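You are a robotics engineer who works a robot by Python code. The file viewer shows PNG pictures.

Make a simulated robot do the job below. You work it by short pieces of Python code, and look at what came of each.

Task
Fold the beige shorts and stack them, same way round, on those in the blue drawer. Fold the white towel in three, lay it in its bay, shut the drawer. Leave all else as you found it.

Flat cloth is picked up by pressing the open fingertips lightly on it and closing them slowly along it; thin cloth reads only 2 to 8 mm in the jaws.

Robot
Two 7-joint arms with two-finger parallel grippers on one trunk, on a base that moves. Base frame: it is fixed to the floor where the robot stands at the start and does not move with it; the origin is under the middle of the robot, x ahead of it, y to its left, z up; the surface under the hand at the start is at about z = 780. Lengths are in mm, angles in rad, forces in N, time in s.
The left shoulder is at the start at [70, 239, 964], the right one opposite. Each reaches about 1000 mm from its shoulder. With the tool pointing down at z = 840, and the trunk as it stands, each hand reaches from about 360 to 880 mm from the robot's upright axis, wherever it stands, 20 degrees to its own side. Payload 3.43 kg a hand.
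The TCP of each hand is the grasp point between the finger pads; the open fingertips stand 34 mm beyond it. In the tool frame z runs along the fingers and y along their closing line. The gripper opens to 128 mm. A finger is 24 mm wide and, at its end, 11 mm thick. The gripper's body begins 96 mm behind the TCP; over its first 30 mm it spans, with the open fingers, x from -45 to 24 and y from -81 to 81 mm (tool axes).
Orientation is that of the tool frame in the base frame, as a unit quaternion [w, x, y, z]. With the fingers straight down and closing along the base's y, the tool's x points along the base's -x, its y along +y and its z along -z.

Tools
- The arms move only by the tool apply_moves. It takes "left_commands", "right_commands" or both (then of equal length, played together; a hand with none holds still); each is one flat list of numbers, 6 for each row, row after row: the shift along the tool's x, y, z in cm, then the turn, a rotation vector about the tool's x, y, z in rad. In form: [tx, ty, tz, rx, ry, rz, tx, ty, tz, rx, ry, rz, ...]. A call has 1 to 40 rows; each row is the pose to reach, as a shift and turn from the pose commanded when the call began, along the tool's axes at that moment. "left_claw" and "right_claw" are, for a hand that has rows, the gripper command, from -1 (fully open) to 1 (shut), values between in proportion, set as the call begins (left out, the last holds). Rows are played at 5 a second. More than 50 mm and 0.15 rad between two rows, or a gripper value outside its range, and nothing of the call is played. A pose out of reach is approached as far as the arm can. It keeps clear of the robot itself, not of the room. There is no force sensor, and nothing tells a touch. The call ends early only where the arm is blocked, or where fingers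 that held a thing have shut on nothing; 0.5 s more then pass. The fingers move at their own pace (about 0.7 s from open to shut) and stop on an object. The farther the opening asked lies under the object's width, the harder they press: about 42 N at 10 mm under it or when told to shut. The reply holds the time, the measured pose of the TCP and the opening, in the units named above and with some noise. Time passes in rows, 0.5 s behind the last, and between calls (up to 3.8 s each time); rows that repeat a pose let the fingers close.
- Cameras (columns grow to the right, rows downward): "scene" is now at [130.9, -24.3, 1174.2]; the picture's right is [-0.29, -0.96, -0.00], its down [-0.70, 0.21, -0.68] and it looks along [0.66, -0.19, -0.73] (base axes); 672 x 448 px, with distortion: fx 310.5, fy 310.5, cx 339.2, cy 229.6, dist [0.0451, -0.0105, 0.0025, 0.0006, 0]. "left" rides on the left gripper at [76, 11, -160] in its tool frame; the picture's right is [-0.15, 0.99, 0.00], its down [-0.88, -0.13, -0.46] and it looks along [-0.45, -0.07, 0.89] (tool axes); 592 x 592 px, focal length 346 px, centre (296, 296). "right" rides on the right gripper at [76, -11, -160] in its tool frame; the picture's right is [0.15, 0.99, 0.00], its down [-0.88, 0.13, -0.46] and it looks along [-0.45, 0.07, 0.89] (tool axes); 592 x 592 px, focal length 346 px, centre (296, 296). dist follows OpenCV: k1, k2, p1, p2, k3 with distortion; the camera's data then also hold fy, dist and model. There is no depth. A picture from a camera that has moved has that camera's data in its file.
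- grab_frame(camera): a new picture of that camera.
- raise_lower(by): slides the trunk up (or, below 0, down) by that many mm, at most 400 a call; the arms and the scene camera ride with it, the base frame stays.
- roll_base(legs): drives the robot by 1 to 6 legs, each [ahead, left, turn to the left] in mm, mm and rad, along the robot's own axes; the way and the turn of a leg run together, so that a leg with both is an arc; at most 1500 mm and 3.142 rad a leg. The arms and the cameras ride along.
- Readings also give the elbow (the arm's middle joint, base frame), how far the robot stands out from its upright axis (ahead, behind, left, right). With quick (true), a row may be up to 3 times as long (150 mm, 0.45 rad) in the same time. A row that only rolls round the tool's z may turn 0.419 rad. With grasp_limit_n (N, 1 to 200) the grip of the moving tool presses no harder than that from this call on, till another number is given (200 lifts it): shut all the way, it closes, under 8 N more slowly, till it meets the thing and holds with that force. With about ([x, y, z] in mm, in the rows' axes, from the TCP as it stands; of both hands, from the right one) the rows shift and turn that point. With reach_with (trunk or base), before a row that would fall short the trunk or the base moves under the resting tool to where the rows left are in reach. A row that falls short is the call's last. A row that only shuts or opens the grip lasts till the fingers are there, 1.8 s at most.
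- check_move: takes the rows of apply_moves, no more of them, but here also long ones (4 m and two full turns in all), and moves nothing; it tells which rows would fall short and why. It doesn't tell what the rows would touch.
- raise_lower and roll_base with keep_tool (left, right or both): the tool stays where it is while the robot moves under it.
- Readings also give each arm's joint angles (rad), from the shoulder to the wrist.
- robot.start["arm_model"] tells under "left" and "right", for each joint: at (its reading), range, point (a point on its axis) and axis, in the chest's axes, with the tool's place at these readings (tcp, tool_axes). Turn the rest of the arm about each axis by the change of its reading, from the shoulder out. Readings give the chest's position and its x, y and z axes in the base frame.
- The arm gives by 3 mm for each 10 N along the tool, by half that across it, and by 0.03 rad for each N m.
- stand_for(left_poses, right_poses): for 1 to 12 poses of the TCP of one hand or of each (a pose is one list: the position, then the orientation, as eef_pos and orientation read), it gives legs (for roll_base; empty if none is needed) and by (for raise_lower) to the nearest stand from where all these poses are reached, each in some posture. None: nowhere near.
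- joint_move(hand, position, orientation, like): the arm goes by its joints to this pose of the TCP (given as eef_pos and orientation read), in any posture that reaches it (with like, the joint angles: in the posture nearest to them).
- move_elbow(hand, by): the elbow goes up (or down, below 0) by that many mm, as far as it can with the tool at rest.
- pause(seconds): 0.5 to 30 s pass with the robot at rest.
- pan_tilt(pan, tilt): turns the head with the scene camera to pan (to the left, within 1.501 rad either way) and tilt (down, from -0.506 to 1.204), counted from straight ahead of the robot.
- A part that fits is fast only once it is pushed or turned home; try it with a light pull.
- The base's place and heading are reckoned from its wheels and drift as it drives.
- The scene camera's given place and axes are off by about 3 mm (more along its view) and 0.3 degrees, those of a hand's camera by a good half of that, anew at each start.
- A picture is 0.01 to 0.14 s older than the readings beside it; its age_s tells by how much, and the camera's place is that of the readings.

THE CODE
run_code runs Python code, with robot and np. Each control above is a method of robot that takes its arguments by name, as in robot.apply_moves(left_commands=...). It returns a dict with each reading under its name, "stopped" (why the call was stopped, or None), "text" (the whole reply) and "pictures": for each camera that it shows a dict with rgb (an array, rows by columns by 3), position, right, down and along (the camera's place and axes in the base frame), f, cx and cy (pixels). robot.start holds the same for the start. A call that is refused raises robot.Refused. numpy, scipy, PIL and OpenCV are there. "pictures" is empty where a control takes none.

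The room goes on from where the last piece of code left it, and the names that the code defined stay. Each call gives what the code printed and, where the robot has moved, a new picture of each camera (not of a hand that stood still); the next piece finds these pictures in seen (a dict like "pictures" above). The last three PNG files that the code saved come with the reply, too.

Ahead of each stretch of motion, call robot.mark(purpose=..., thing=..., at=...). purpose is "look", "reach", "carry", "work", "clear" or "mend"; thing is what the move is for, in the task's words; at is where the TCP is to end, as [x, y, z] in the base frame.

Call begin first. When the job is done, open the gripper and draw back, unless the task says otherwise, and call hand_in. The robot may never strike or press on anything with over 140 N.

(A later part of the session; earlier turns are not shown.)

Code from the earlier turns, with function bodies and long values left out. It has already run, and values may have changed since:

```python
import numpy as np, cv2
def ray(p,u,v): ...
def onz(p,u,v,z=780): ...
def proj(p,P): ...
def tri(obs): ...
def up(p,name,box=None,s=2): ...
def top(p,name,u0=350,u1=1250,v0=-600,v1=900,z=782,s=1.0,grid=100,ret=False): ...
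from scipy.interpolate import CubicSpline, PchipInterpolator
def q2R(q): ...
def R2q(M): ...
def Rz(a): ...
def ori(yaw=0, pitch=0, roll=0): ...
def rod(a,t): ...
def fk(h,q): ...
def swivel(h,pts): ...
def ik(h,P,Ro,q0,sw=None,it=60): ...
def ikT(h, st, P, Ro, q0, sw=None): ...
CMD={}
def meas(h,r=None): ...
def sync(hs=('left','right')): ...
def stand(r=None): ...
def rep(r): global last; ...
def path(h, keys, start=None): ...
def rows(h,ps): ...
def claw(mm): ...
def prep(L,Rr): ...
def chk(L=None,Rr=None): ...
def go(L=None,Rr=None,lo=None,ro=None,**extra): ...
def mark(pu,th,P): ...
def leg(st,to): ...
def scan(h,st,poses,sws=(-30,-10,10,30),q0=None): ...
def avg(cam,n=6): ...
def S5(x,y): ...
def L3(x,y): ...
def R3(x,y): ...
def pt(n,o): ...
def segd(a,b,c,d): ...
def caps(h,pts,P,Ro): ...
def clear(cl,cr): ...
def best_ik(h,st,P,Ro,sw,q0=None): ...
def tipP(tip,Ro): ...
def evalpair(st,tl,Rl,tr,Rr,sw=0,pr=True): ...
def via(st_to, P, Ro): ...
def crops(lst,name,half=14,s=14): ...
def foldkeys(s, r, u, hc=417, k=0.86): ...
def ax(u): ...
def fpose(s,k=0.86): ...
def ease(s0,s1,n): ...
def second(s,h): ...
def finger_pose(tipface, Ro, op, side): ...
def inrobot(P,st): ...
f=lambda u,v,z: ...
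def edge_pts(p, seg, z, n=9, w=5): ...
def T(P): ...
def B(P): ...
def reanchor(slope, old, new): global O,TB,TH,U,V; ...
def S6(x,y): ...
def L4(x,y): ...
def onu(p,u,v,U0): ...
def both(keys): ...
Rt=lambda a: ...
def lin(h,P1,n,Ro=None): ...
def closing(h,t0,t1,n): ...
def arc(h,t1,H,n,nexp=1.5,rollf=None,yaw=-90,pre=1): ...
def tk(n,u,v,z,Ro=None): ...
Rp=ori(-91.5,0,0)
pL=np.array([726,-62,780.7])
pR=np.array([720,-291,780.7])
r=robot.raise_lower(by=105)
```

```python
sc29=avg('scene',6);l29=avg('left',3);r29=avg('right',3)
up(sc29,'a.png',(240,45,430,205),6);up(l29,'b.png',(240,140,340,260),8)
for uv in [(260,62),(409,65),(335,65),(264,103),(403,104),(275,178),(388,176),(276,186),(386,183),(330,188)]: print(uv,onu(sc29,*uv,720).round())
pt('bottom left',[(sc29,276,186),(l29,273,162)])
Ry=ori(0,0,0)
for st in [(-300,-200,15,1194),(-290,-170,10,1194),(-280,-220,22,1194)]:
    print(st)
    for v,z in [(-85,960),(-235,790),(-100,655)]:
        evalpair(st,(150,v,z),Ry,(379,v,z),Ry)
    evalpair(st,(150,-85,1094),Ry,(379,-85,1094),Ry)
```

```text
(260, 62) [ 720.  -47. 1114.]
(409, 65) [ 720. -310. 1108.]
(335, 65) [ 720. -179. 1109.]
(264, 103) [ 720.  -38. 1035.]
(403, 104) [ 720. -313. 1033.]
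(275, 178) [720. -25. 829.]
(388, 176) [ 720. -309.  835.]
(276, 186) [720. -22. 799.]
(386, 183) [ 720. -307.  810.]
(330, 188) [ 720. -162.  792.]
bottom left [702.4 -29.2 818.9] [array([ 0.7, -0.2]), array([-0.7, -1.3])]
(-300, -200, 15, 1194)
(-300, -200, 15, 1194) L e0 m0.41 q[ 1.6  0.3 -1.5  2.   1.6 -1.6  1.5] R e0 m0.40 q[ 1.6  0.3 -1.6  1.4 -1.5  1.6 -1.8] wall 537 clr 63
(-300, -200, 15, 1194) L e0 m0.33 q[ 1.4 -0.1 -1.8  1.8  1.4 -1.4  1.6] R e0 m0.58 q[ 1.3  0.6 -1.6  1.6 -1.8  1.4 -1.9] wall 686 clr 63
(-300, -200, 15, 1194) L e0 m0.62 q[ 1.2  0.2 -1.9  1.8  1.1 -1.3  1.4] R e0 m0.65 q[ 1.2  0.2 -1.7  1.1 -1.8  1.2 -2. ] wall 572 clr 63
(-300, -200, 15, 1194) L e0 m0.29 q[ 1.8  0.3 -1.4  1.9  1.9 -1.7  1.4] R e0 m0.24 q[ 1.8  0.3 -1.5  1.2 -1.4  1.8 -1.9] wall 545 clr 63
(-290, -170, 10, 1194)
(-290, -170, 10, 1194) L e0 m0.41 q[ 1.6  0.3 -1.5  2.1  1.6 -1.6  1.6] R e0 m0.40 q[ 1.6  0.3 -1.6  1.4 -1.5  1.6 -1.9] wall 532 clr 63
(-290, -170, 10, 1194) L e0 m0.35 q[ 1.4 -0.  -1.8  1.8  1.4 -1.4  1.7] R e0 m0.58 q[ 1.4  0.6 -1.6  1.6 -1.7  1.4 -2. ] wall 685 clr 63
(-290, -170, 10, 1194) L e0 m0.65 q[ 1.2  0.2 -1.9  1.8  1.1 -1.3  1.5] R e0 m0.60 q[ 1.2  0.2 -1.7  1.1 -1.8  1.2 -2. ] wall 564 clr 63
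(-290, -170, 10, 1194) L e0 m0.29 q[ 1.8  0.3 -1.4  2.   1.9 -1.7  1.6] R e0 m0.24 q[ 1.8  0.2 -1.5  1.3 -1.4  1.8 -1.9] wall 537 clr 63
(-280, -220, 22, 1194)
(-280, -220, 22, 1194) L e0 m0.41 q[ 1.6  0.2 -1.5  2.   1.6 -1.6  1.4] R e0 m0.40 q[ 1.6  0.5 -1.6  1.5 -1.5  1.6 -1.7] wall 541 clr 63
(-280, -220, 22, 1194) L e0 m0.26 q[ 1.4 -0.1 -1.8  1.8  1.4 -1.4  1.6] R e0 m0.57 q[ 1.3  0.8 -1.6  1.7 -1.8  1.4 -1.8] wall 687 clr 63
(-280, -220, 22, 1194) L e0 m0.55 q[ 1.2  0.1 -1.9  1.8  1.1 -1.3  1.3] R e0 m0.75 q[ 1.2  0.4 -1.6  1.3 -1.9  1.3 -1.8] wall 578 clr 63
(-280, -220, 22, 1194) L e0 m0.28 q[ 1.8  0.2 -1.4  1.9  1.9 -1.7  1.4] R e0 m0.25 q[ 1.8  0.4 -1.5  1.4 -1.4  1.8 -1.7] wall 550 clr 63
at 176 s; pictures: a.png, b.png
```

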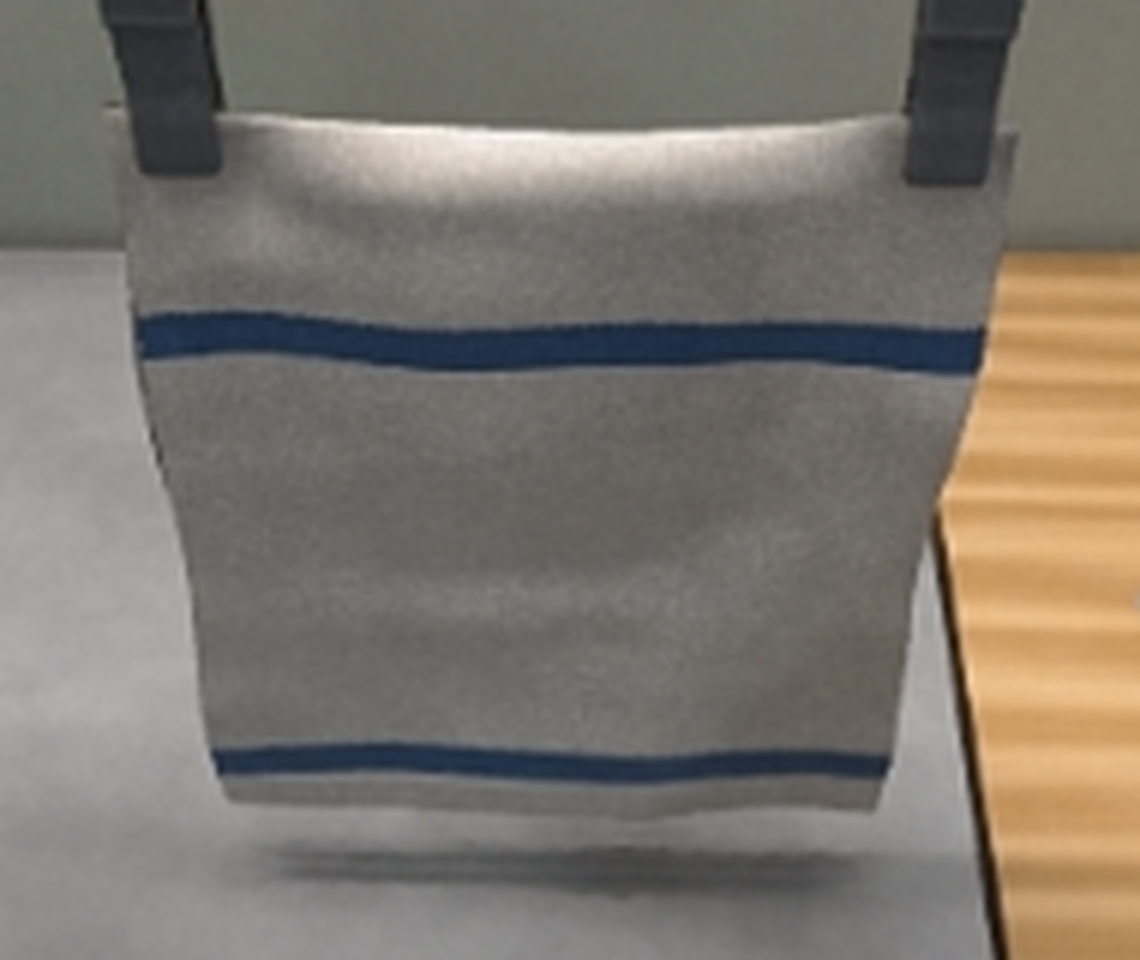

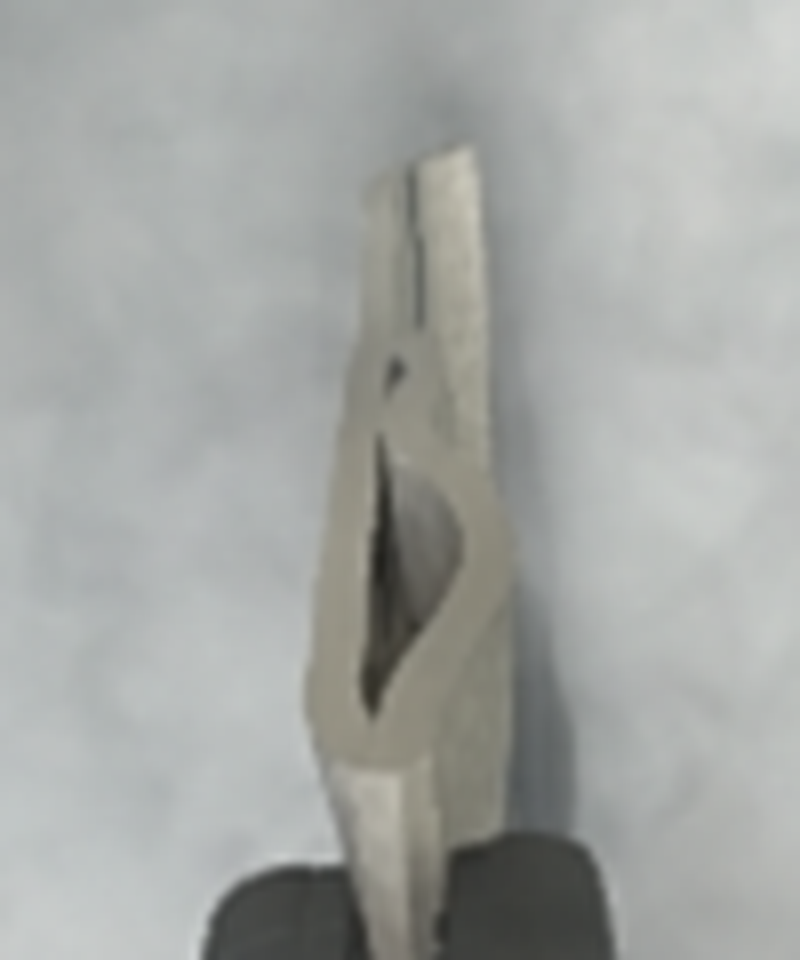

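```python
ST6=(-280,-145,8)
for v,z in [(-85,960),(-243,780),(-96,655)]: evalpair(ST6+(1194,),(160,v,z),Ry,(389,v,z),Ry)
mark("carry","white towel to its bay",(389,-85,1128))
lg=leg(stand(),ST6);print(lg)
r=robot.roll_base(legs=[lg]);last=r;sync();rep(r)
```

```text
(-280, -145, 8, 1194) L e0 m0.41 q[ 1.6  0.3 -1.5  2.1  1.6 -1.6  1.7] R e0 m0.40 q[ 1.6  0.3 -1.6  1.4 -1.5  1.6 -1.9] wall 531 clr 63
(-280, -145, 8, 1194) L e0 m0.31 q[ 1.4 -0.1 -1.8  1.7  1.3 -1.4  1.7] R e0 m0.59 q[ 1.3  0.6 -1.6  1.5 -1.8  1.4 -2. ] wall 681 clr 63
(-280, -145, 8, 1194) L e0 m0.64 q[ 1.2  0.2 -1.9  1.8  1.1 -1.3  1.6] R e0 m0.60 q[ 1.2  0.2 -1.7  1.1 -1.8  1.2 -2. ] wall 558 clr 63
[-306.8, 62.5, 0.1381]
t 178.4 stopped None stand [-274.5 -141.5    7.8 1194.4] out [760.0, 300.0, 440.0, 430.0]
  left [ 395.3   79.4 1130.2] dev [0. 0. 0.] ang 0.000 open 4.8 elb [ 137.  290. 1292.] q [ 1.8   0.38 -1.49  1.29  1.73 -1.78 -0.66]
  right [ 422.1 -148.2 1130. ] dev [0. 0. 0.] ang 0.000 open 5.1 elb [ 241. -430. 1298.] q [ 1.82  0.36 -1.52  1.3  -1.38  1.76 -0.58]
at 179 s; pictures: scene, right, left
```

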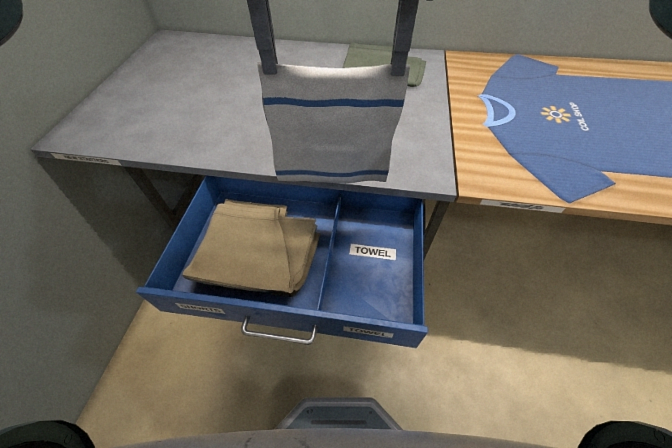

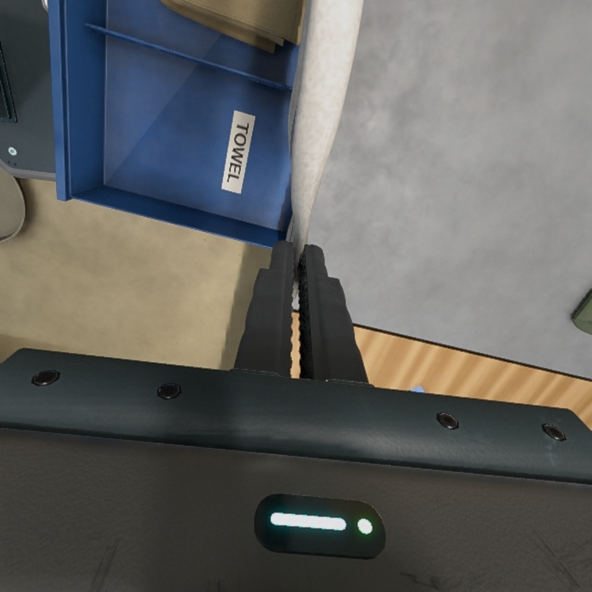

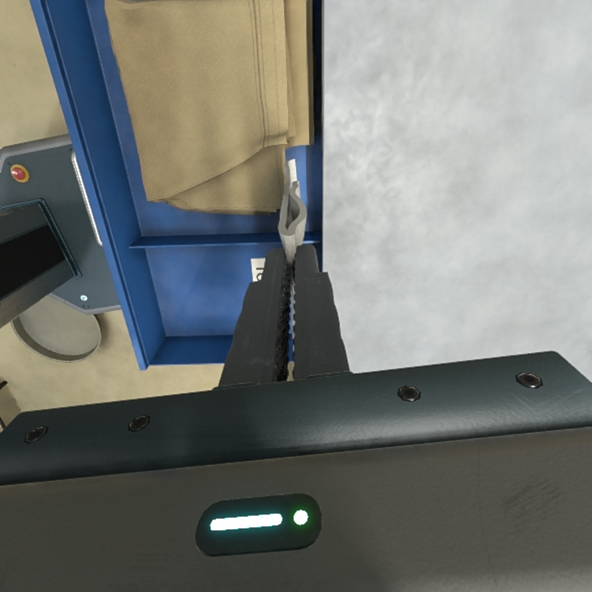

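```python
sc30=avg('scene',6);l30=avg('left',3);r30=avg('right',3)
E=edge_pts(l30,((324,10),(323,240)),780);print('edge',E[[0,-1]],np.polyfit(E[:,1],E[:,0],1))
E=edge_pts(sc30,((40,152),(270,176)),780,w=3);E2=edge_pts(sc30,((395,188),(450,194)),780,w=3);E=np.vstack([E,E2]);print('edge S',np.polyfit(E[:,1],E[:,0],1))
pt('label a',[(r30,234,110),(sc30,351,253)]);pt('label b',[(r30,241,193),(sc30,396,249)]);pt('label c',[(r30,220,189),(sc30,395,260)])
pt('divider front top',[(r30,87,25),(l30,131,246)])
pt('front right top',[(r30,57,200),(l30,138,371),(sc30,428,332)])
top(r30,'a.png',50,480,-340,20,z=640,s=2.2,grid=25)
top(sc30,'b.png',50,520,-340,20,z=640,s=2.2,grid=25)
top(l30,'c.png',50,480,-340,380,z=690,s=1.8,grid=50)
```

```text
edge [[431.46  266.187 780.   ]
 [433.603 -10.941 780.   ]] [ -0.009 433.776]
edge S [  0.004 436.232]
label a [300.3 -90.7 647.9] [array([-0.1,  1.4]), array([-0.8, -0.1])]
label b [ 335.9 -217.3  640.6] [array([-0. ,  0.1]), array([-0., -0.])]
label c [ 298.  -217.5  644.1] [array([ 0.1, -1.2]), array([ 0.7, -0.1])]
divider front top [ 94.8 -39.1 696.2] [array([1. , 0.3]), array([-0.7,  0.1])]
front right top [  75.6 -276.   751.4] [array([-1.3, -1.3]), array([ 0.8, -0.3]), array([ 0.9, -0.1])]
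at 182 s; pictures: a.png, b.png, c.png
```

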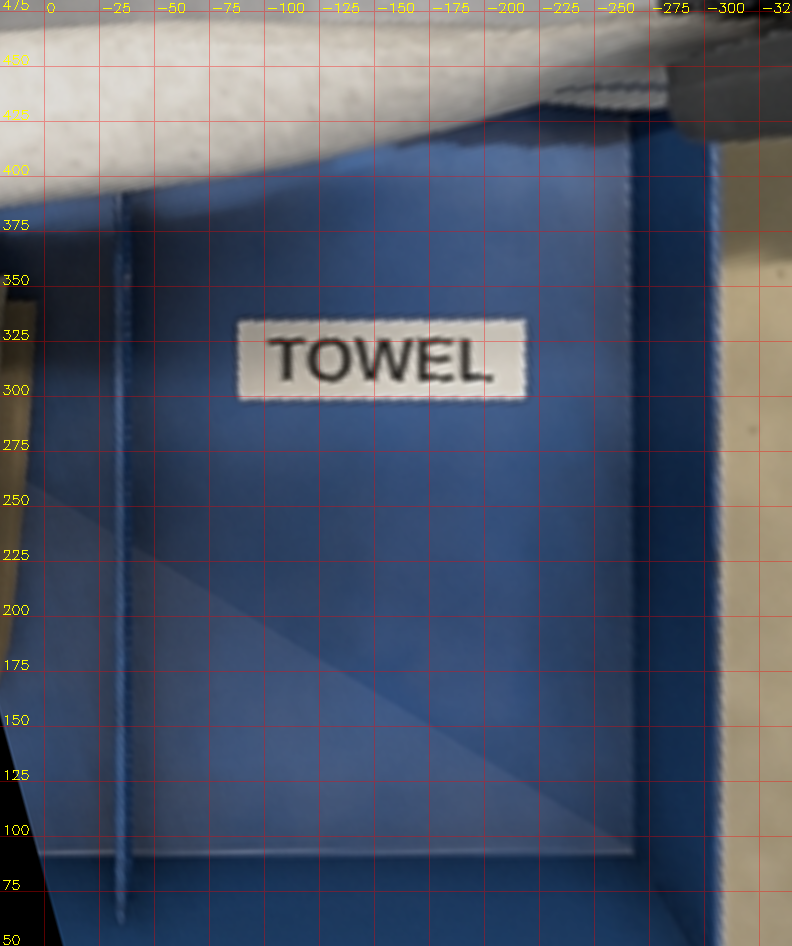

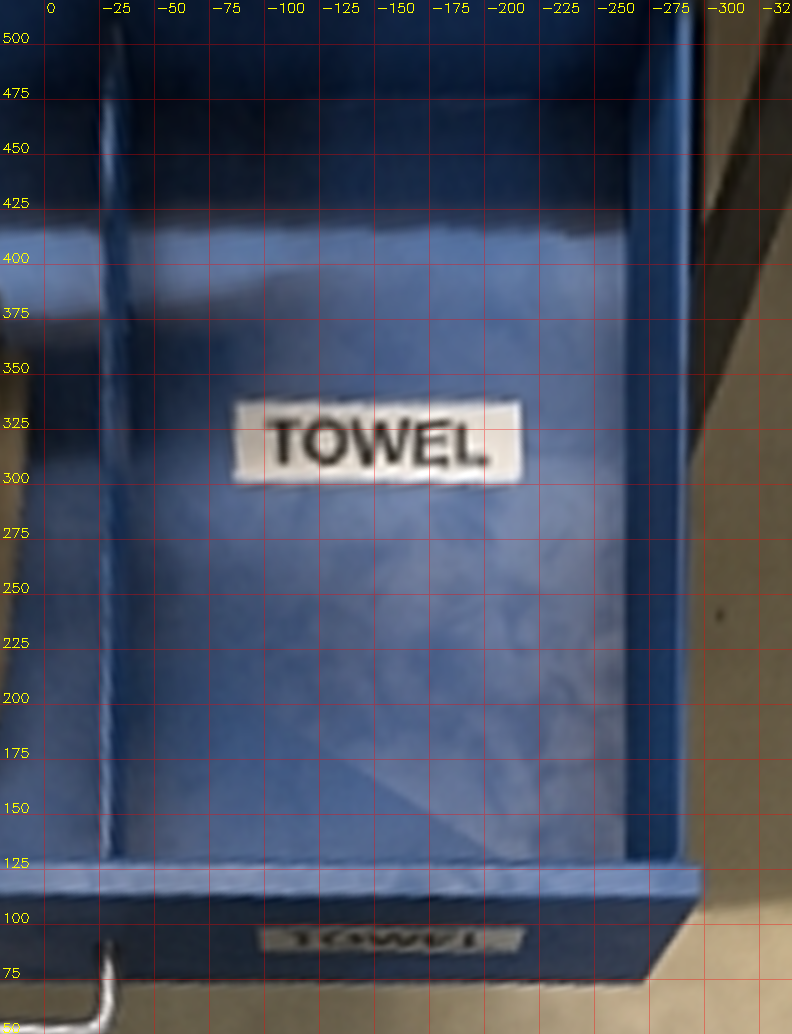

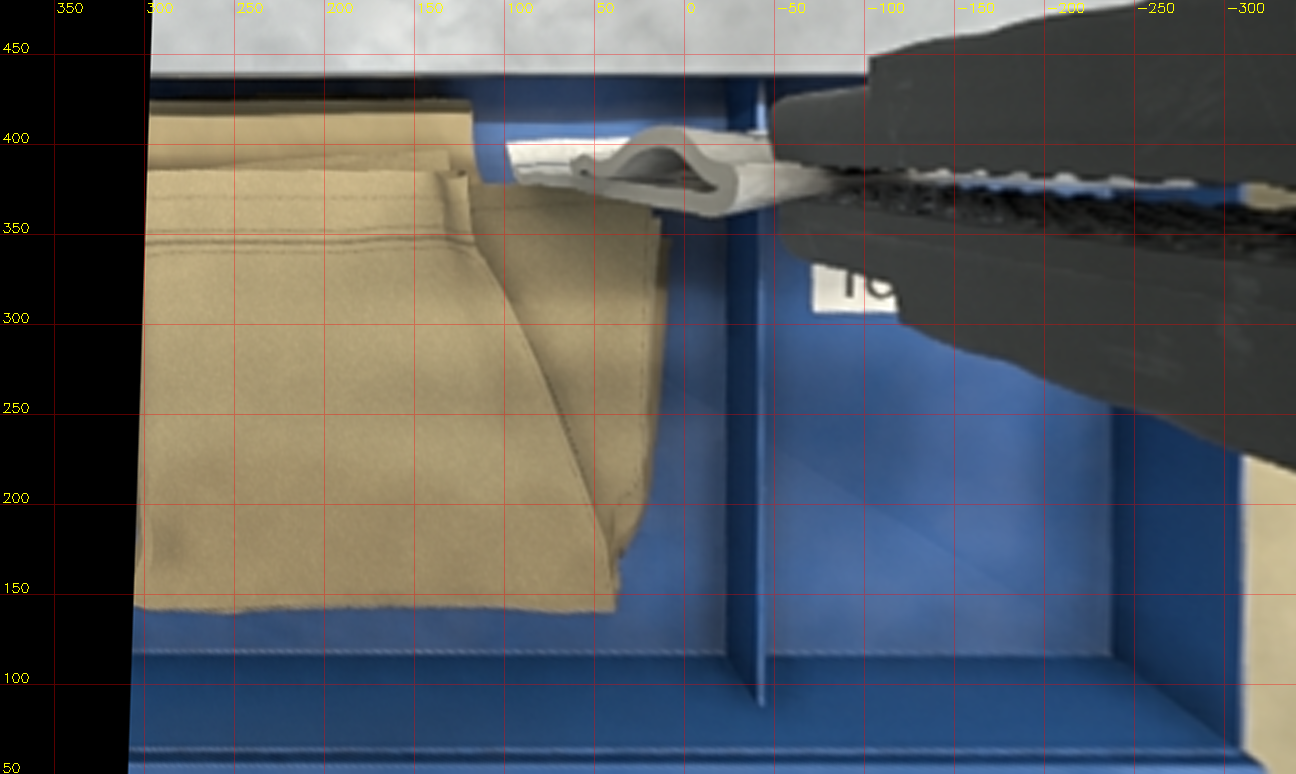

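```python
tl=CMD['left'][0]+34*CMD['left'][1][:,2];tr=CMD['right'][0]+34*CMD['right'][1][:,2]
c0=(tl+tr)/2;a0=np.arctan2(*(tr-tl)[[1,0]]);HW=np.linalg.norm((tr-tl)[:2])/2;print(c0,np.degrees(a0),HW)
def pair(c,a,roll=0):
    d=np.array([np.cos(a),np.sin(a),0]);Ro=ori(np.degrees(a),0,roll)
    return (tipP(c-HW*d,Ro),Ro),(tipP(c+HW*d,Ro),Ro)
def pairpath(c_start,a_start,keys,roll0=0):
    ts=np.cumsum([0]+[k[0] for k in keys]);X=np.array([list(c_start)+[a_start,roll0]]+[list(k[1:]) for k in keys],float)
    f=PchipInterpolator([-1]+list(ts)+[ts[-1]+1],np.vstack([X[:1],X,X[-1:]]))
    ps=[pair(x[:3],x[3],x[4]) for x in f(np.arange(1,ts[-1]+1))]
    return [p[0] for p in ps],[p[1] for p in ps]
UC=272.5
kL,kR=pairpath(c0,a0,[(17,UC+2,-80,1090,-0.02,0),(3,UC,-80,1055,0,0),(7,UC,-80,948,0,0)])
chk(kL,kR)
mark("carry","white towel to its bay",kR[-1][0])
r=go(kL,kR)
```

```text
[ 408.72   -34.411 1096.1  ] -83.28789735524191 114.5201900887508
every row is in reach
t 188.2 stopped None stand [-274.4 -141.5    7.8 1194.5] out [720.0, 300.0, 400.0, 400.0]
  left [158.7 -80.2 981.4] dev [ 0.7 -0.2 -0.6] ang 0.005 open 4.8 elb [ 155.  254. 1279.] q [ 1.78  0.29 -1.73  2.13  1.69 -1.38  1.67]
  right [388.1 -80.  981.4] dev [ 1.1  0.  -0.6] ang 0.005 open 5.1 elb [ 257. -394. 1203.] q [ 1.59  0.28 -1.52  1.42 -1.57  1.62 -1.86]
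["left joints allow a turn about the tool's z of: [4.538, -1.396]", "right joints allow a turn about the tool's z of: [4.887, -1.047]"]
at 188 s; pictures: scene, right, left
```

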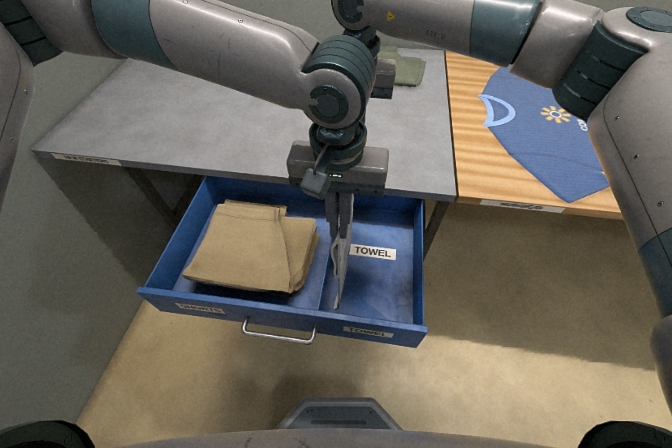

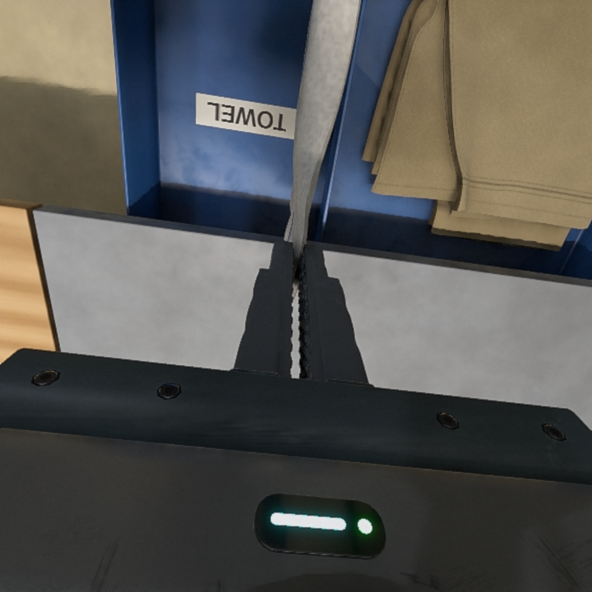

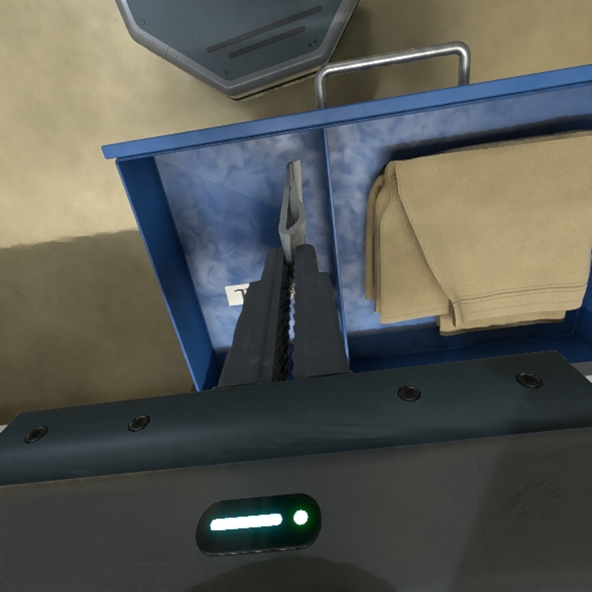

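```python
l31=avg('left',2);sc31=avg('scene',2)
pt('bottom near corner',[(l31,299,160),(sc31,335,308)])
cc=np.array([UC,-80,948.])
kL,kR=pairpath(cc,0,[(3,UC,-84,930,0,0),(3,UC,-108,910,0,0),(5,UC,-172,846,0,0),(7,UC,-237,782,0,0)])
mark("work","white towel, lay the first third in its bay",kR[-1][0])
chk(kL,kR)
r=go(kL,kR)
```

```text
bottom near corner [128.3 -74.  670.6] [array([ 0.3, -0.2]), array([ 0.2, -0. ])]
every row is in reach
t 192.7 stopped None stand [-274.4 -141.5    7.8 1194.5] out [700.0, 300.0, 300.0, 530.0]
  left [ 158.9 -238.1  814.8] dev [ 0.9 -1.1 -1.2] ang 0.002 open 4.8 elb [ 187.   84. 1156.] q [ 1.5  -0.12 -1.9   1.77  1.43 -1.28  1.78]
  right [ 388.  -237.9  814.8] dev [ 1.  -0.9 -1.2] ang 0.004 open 5.1 elb [ 220. -525. 1118.] q [ 1.37  0.59 -1.64  1.58 -1.74  1.4  -1.99]
["left joints allow a turn about the tool's z of: [4.712, -1.222]", "right joints allow a turn about the tool's z of: [5.061, -0.873]"]
at 193 s; pictures: scene, right, left
```

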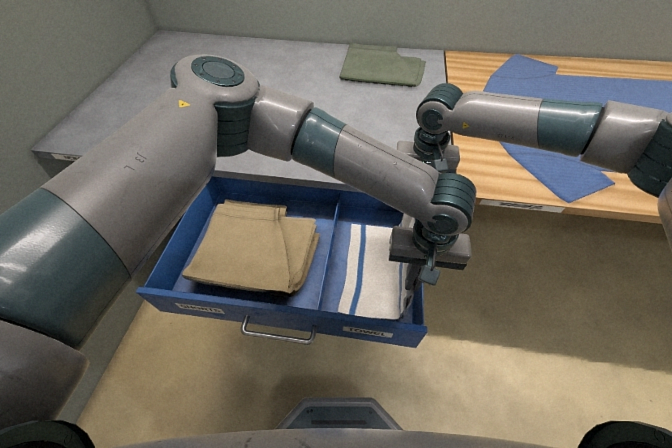

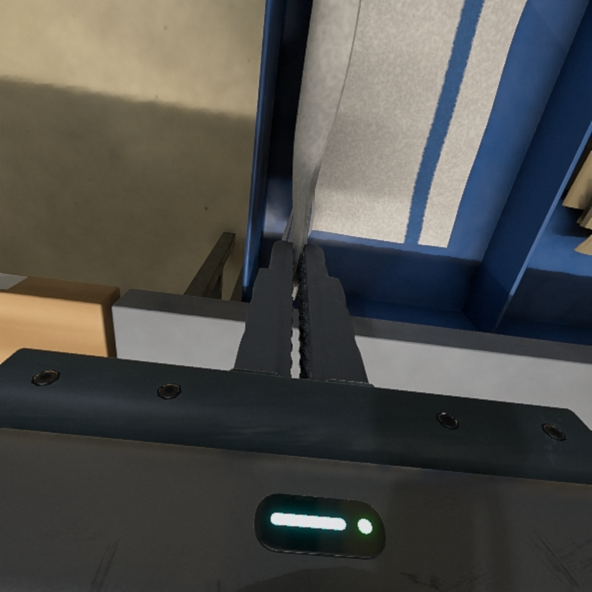

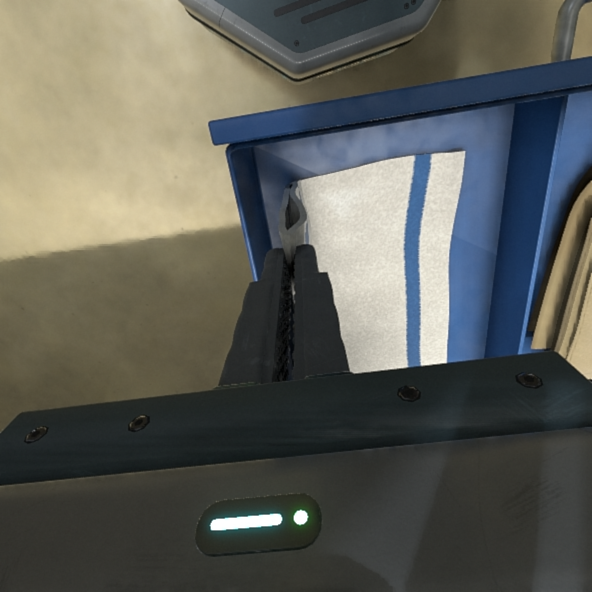

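```python
l32=avg('left',3);r32=avg('right',3)
top(l32,'a.png',70,330,-290,-20,z=644,s=3,grid=25)
top(r32,'b.png',210,470,-290,-20,z=644,s=3,grid=25)
up(l32,'c.png',(255,160,345,260),8)
pt('near end corner',[(l32,465,151),(seen['scene'],337,312)]);pt('far end corner',[(r32,447,247),(seen['scene'],351,224)])
```

```text
near end corner [131.8 -79.  634.8] [array([0.3, 0.5]), array([0.1, 0.2])]
far end corner [402.9 -82.5 642.6] [array([0.7, 0.9]), array([0.2, 0.3])]
at 193 s; pictures: a.png, b.png, c.png
```

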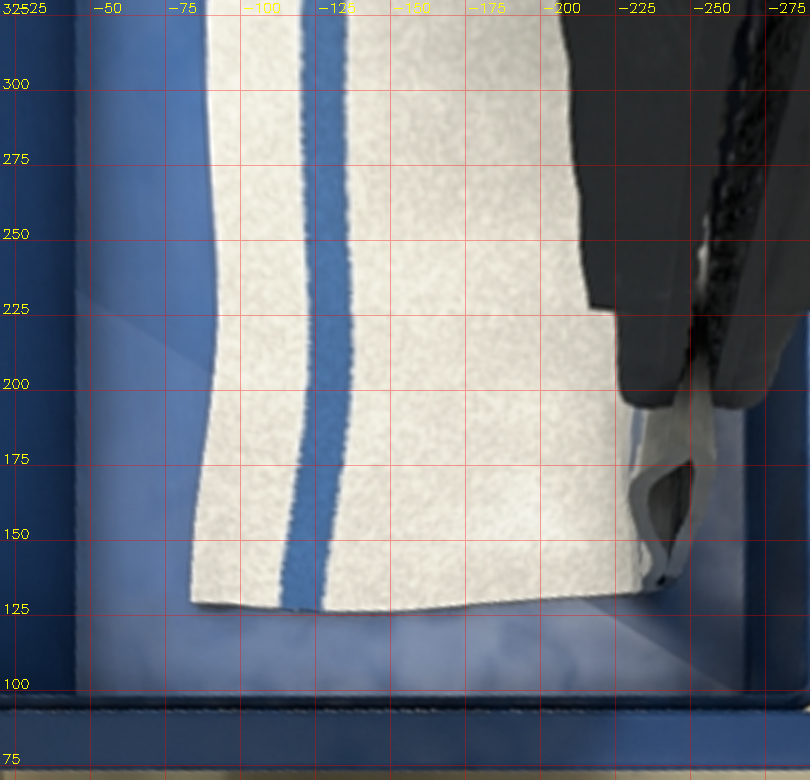

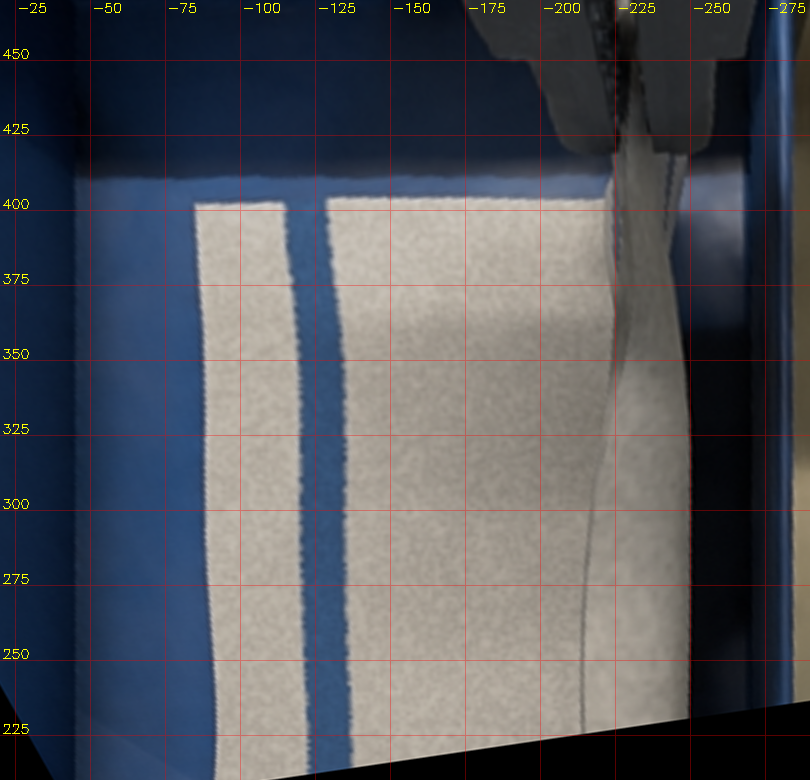

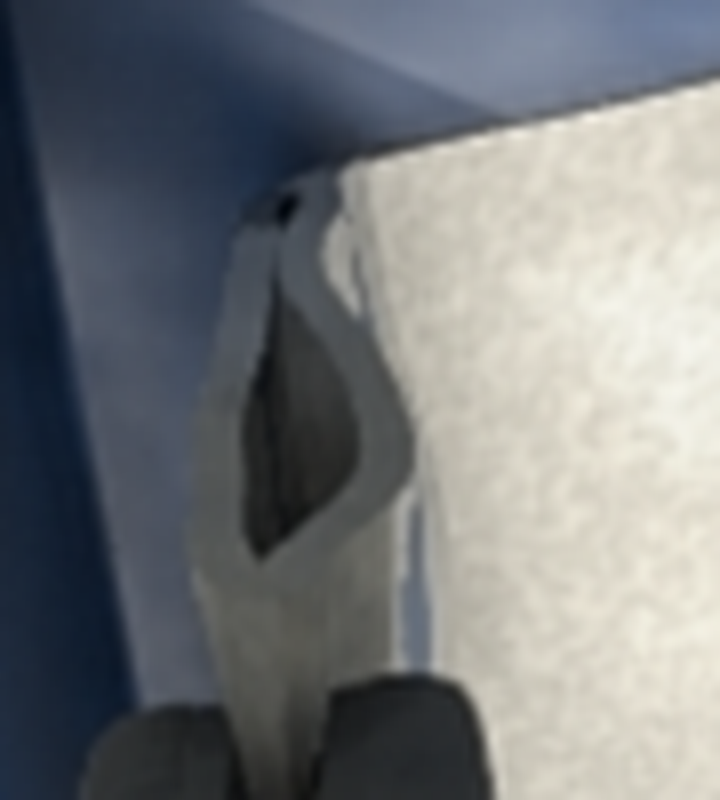

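```python
cc=np.array([UC,-237,782.]);keys=[]
kL=[];kR=[]
for s in ease(0,1,14):
    a=np.pi/2*s;c,sn=np.sin(a),max(np.cos(a),0);n=1.35;rad=(c**n+sn**n)**(-1/n)
    p=pair(np.array([UC-5*s,-237+136*rad*c,662+120*rad*sn]),0);kL.append(p[0]);kR.append(p[1])
print(np.array([k[0] for k in kL]).round())
mark("work","white towel, fold in three",kR[-1][0])
chk(kL,kR)
r=go(kL,kR)
```

```text
[[ 158. -228.  814.]
 [ 157. -217.  809.]
 [ 157. -205.  803.]
 [ 157. -192.  795.]
 [ 156. -179.  787.]
 [ 156. -167.  778.]
 [ 155. -156.  768.]
 [ 155. -144.  758.]
 [ 155. -134.  747.]
 [ 154. -124.  736.]
 [ 154. -116.  725.]
 [ 153. -109.  714.]
 [ 153. -104.  704.]
 [ 153. -101.  696.]]
every row is in reach
t 196.0 stopped None stand [-274.4 -141.5    7.8 1194.6] out [710.0, 300.0, 350.0, 390.0]
  left [ 153.9 -101.5  695.2] dev [ 0.9 -0.5 -0.8] ang 0.005 open 4.8 elb [ 167.  198. 1090.] q [ 1.36  0.14 -2.1   1.87  1.17 -1.12  1.73]
  right [ 382.2 -101.1  696. ] dev [ 0.2 -0.1  0. ] ang 0.003 open 5.1 elb [ 229. -385. 1043.] q [ 1.21  0.25 -1.69  1.23 -1.85  1.27 -1.95]
["left joints allow a turn about the tool's z of: [4.887, -1.92]", "right joints allow a turn about the tool's z of: [5.411, -1.047]"]
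at 196 s; pictures: scene, right, left
```

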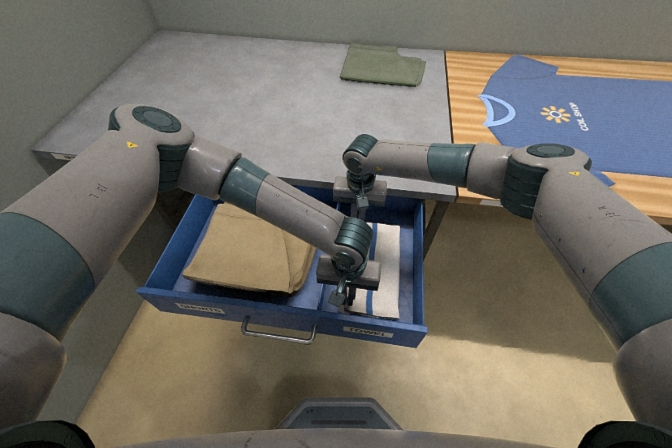

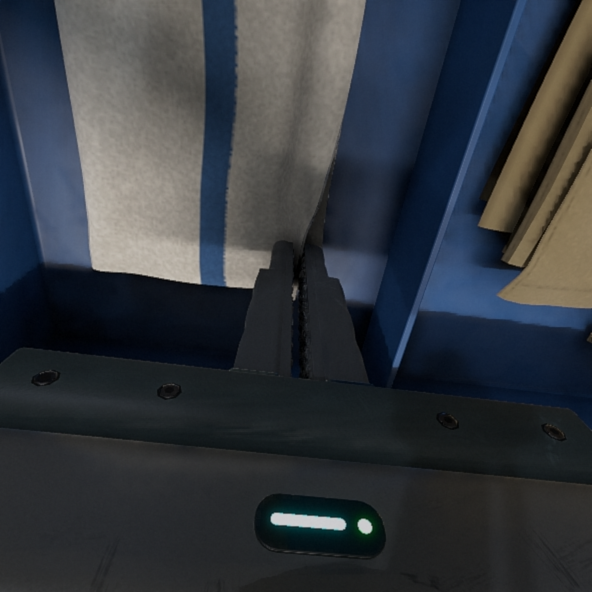

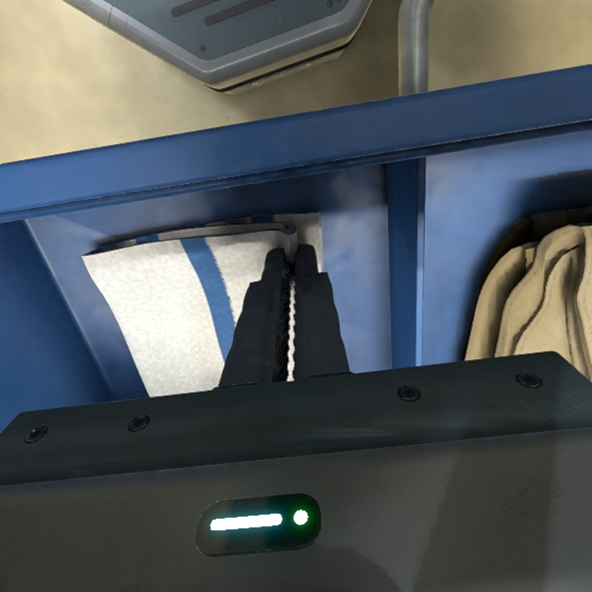

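```python
l33=avg('left',4);r33=avg('right',3)
q=dict(l33);q['rgb']=np.clip((np.array(l33['rgb'])/255.)**0.7*270,0,255)
up(q,'a.png',(70,190,340,300),6)
top(l33,'b.png',90,300,-280,-30,z=652,s=3,grid=25)
top(r33,'c.png',230,450,-280,-30,z=652,s=3,grid=25)
```

```text
at 196 s; pictures: a.png, b.png, c.png
```

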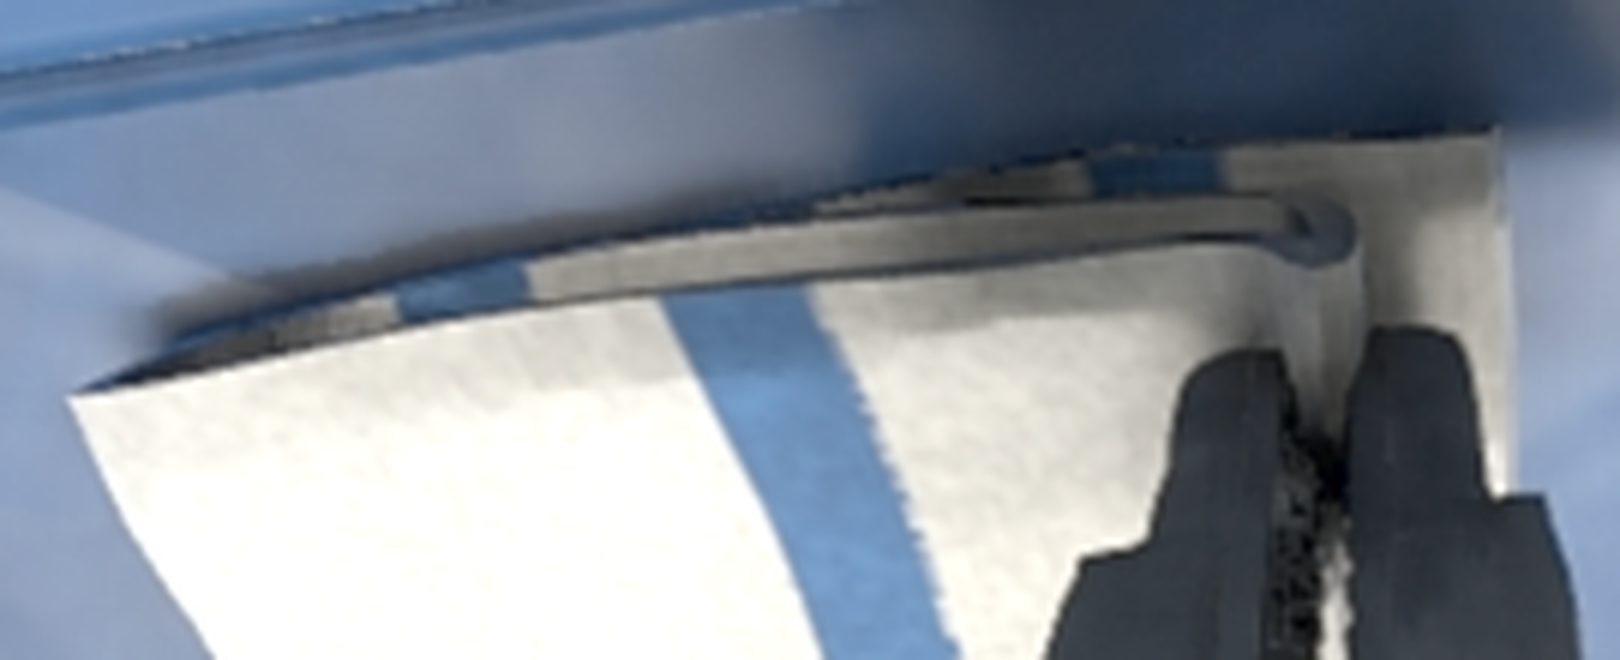

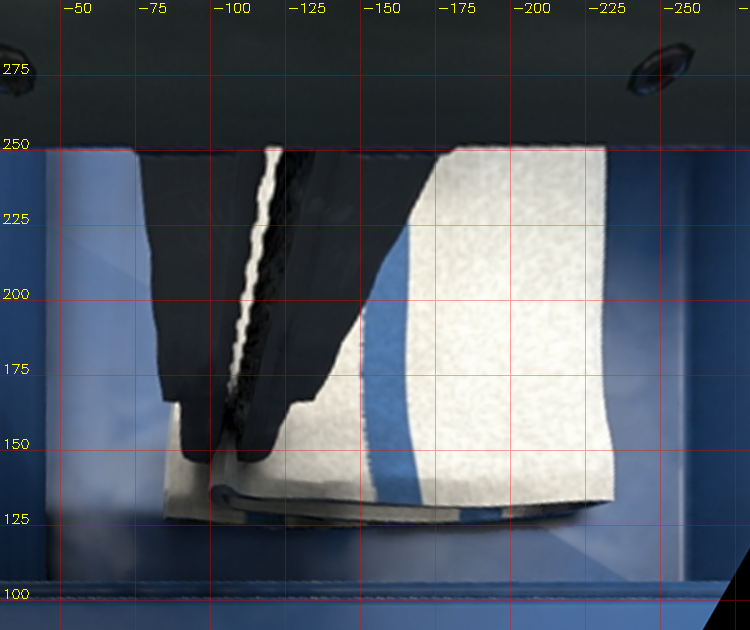

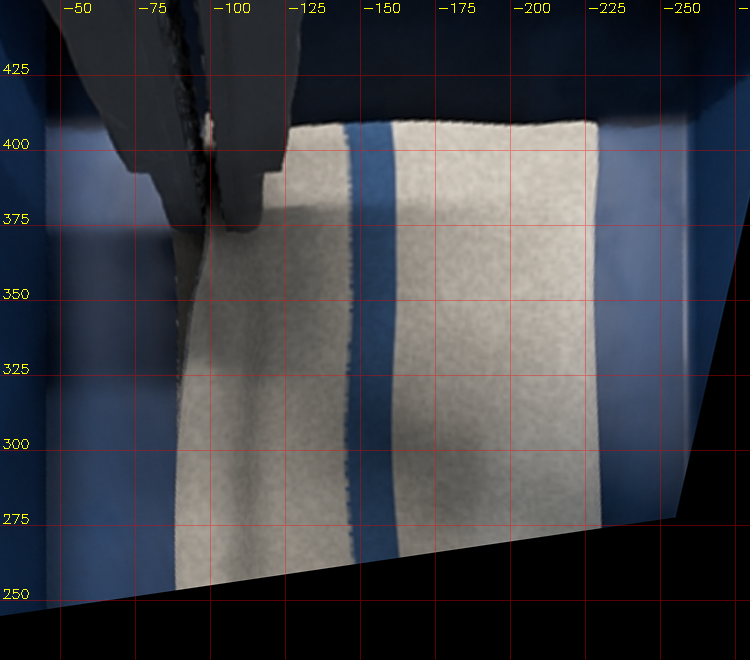

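```python
mark("clear","white towel",CMD['right'][0]+[0,0,130])
r=go([(3,CMD['left'][0]+[0,2,3],None)],[(3,CMD['right'][0]+[0,2,3],None)],lo=44,ro=44)
```

```text
t 197.9 stopped None stand [-274.4 -141.5    7.8 1194.6] out [710.0, 300.0, 350.0, 390.0]
  left [153.6 -99.2 698.4] dev [ 0.7 -0.2 -0.6] ang 0.003 open 43.8 elb [ 167.  201. 1093.] q [ 1.37  0.15 -2.09  1.88  1.17 -1.13  1.73]
  right [382.7 -99.2 698.4] dev [ 0.7 -0.2 -0.6] ang 0.003 open 44.0 elb [ 230. -384. 1044.] q [ 1.22  0.25 -1.69  1.23 -1.85  1.27 -1.95]
["left joints allow a turn about the tool's z of: [4.887, -1.92]", "right joints allow a turn about the tool's z of: [5.411, -1.047]"]
at 198 s; pictures: scene, right, left
```

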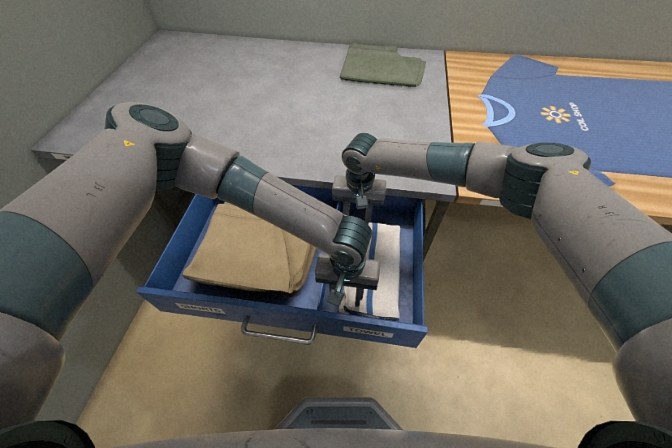

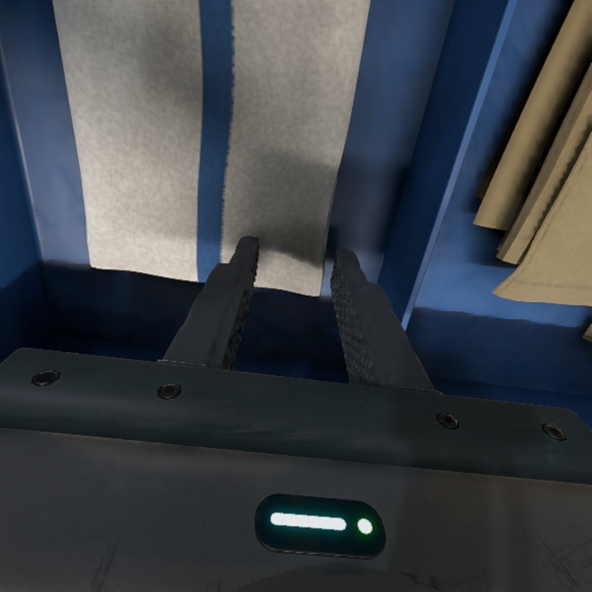

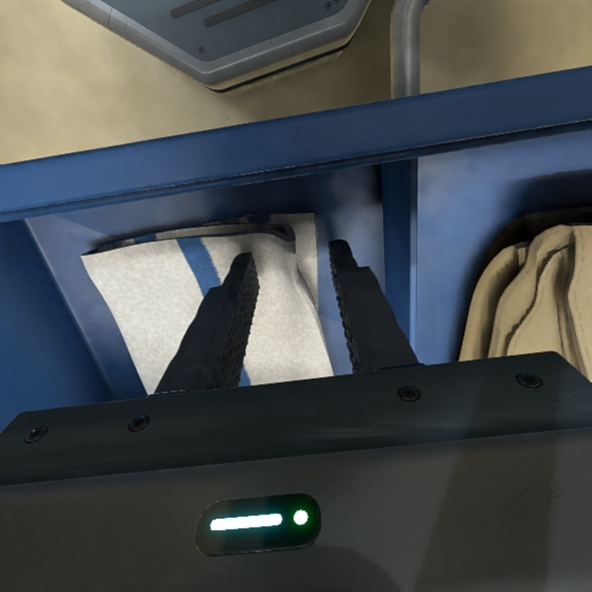

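```python
Ry=ori(0,0,0)
kL=[tk(5,152,-97,760,Ry),tk(4,115,-60,800,Ry),tk(7,8,35,790,Ry)]
kR=[tk(5,378,-100,770,Ry),tk(4,355,-170,850,Ry),tk(7,270,-370,900,ori(8,0,0))]
chk(kL,kR)
mark("reach","blue drawer handle",kL[-1][1])
r=go(kL,kR,lo=44,ro=128,grasp_limit_n=200) if False else None
r=go(kL,kR)
```

```text
left hand would fall short: row 14, 15, 16 (row 14: joint 4 at its end (1 is at the shoulder); short by 4.0 mm and 0.0 rad; the last pose is in reach with the trunk moved by 50.0 mm; with reach_with the robot looks for a place from which the rows are in reach)
t 201.4 stopped None stand [-274.4 -141.5    7.8 1194.7] out [580.0, 300.0, 480.0, 640.0]
  left [ 29.2  18.  824.7] dev [ 21.2 -17.    0.7] ang 0.007 open 43.8 elb [ 132.  319. 1172.] q [ 1.55  0.44 -2.09  2.52  1.12 -1.28  2.  ]
  right [ 284.2 -339.8  928.2] dev [14.2 30.2 -5.8] ang 0.030 open 44.0 elb [ 150. -652. 1178.] q [ 1.51  0.94 -1.57  2.07 -1.63  1.54 -1.98]
['left hand out of reach, approached as far as the arm can: row 14 (row 14: joint 4 at its end (1 is at the shoulder); short by 4.0 mm and 0.0 rad)', "left joints allow a turn about the tool's z of: [5.236, -1.396]", "right joints allow a turn about the tool's z of: [4.887, -0.873]"]
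at 201 s; pictures: scene, right, left
```

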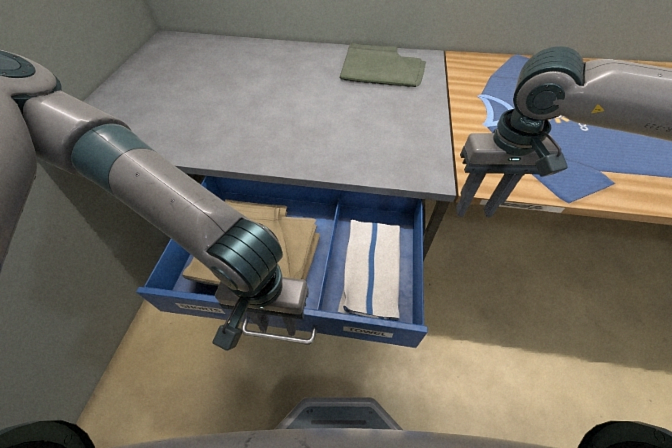

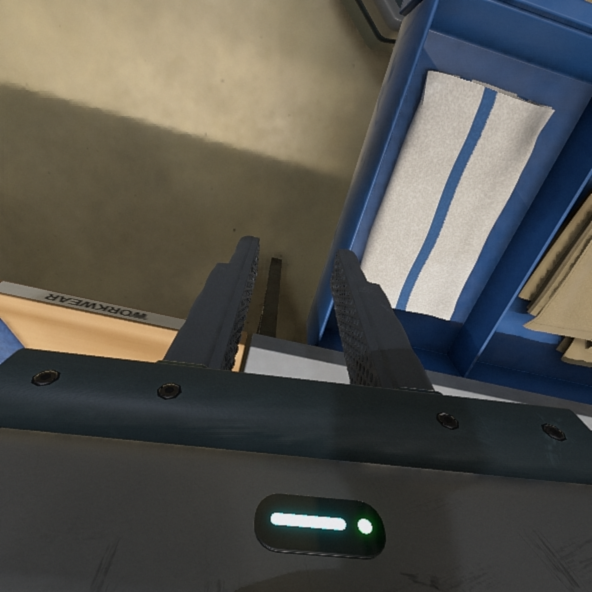

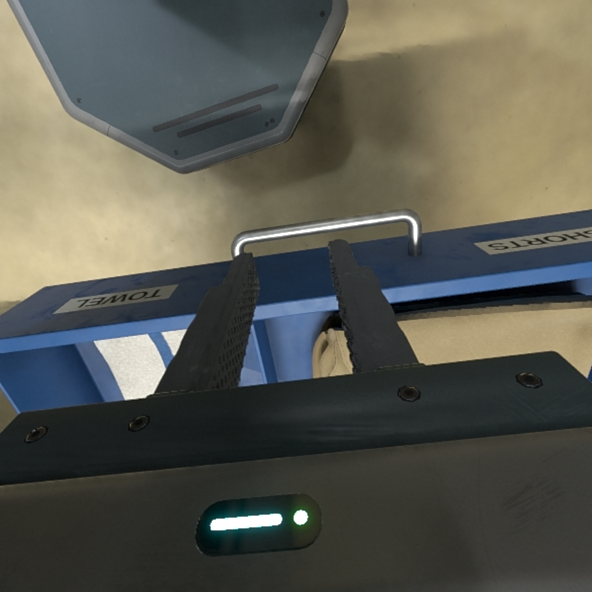

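```python
sync()
sc34=avg('scene',6);l34=avg('left',3);r34=avg('right',3)
top(sc34,'a.png',80,480,-290,-10,z=652,s=2.6,grid=50)
top(r34,'b.png',80,480,-290,60,z=652,s=2.6,grid=50)
for uv in [(260,236),(320,226),(390,217)]: print('bar',T(onz(l34,*uv,683)))
pt('towel near right',[(r34,428,70),(sc34,399,319)]);pt('towel far right',[(r34,450,321),(sc34,351,220)])
chk([tk(4,20,20,735,Ry),tk(4,16,22,669,Ry),tk(20,392,30,669,ori(0,6,0))])
```

```text
bar [ 39.646 -16.643 683.   ]
bar [ 38.482  37.703 683.   ]
bar [ 39.513  99.267 683.   ]
towel near right [ 129.1 -232.5  649.9] [array([1.2, 2.2]), array([0.8, 0.8])]
towel far right [401.2 -81.  665.2] [array([0.1, 0.4]), array([0.1, 0.2])]
every row is in reach
at 201 s; pictures: scene, a.png, b.png
```

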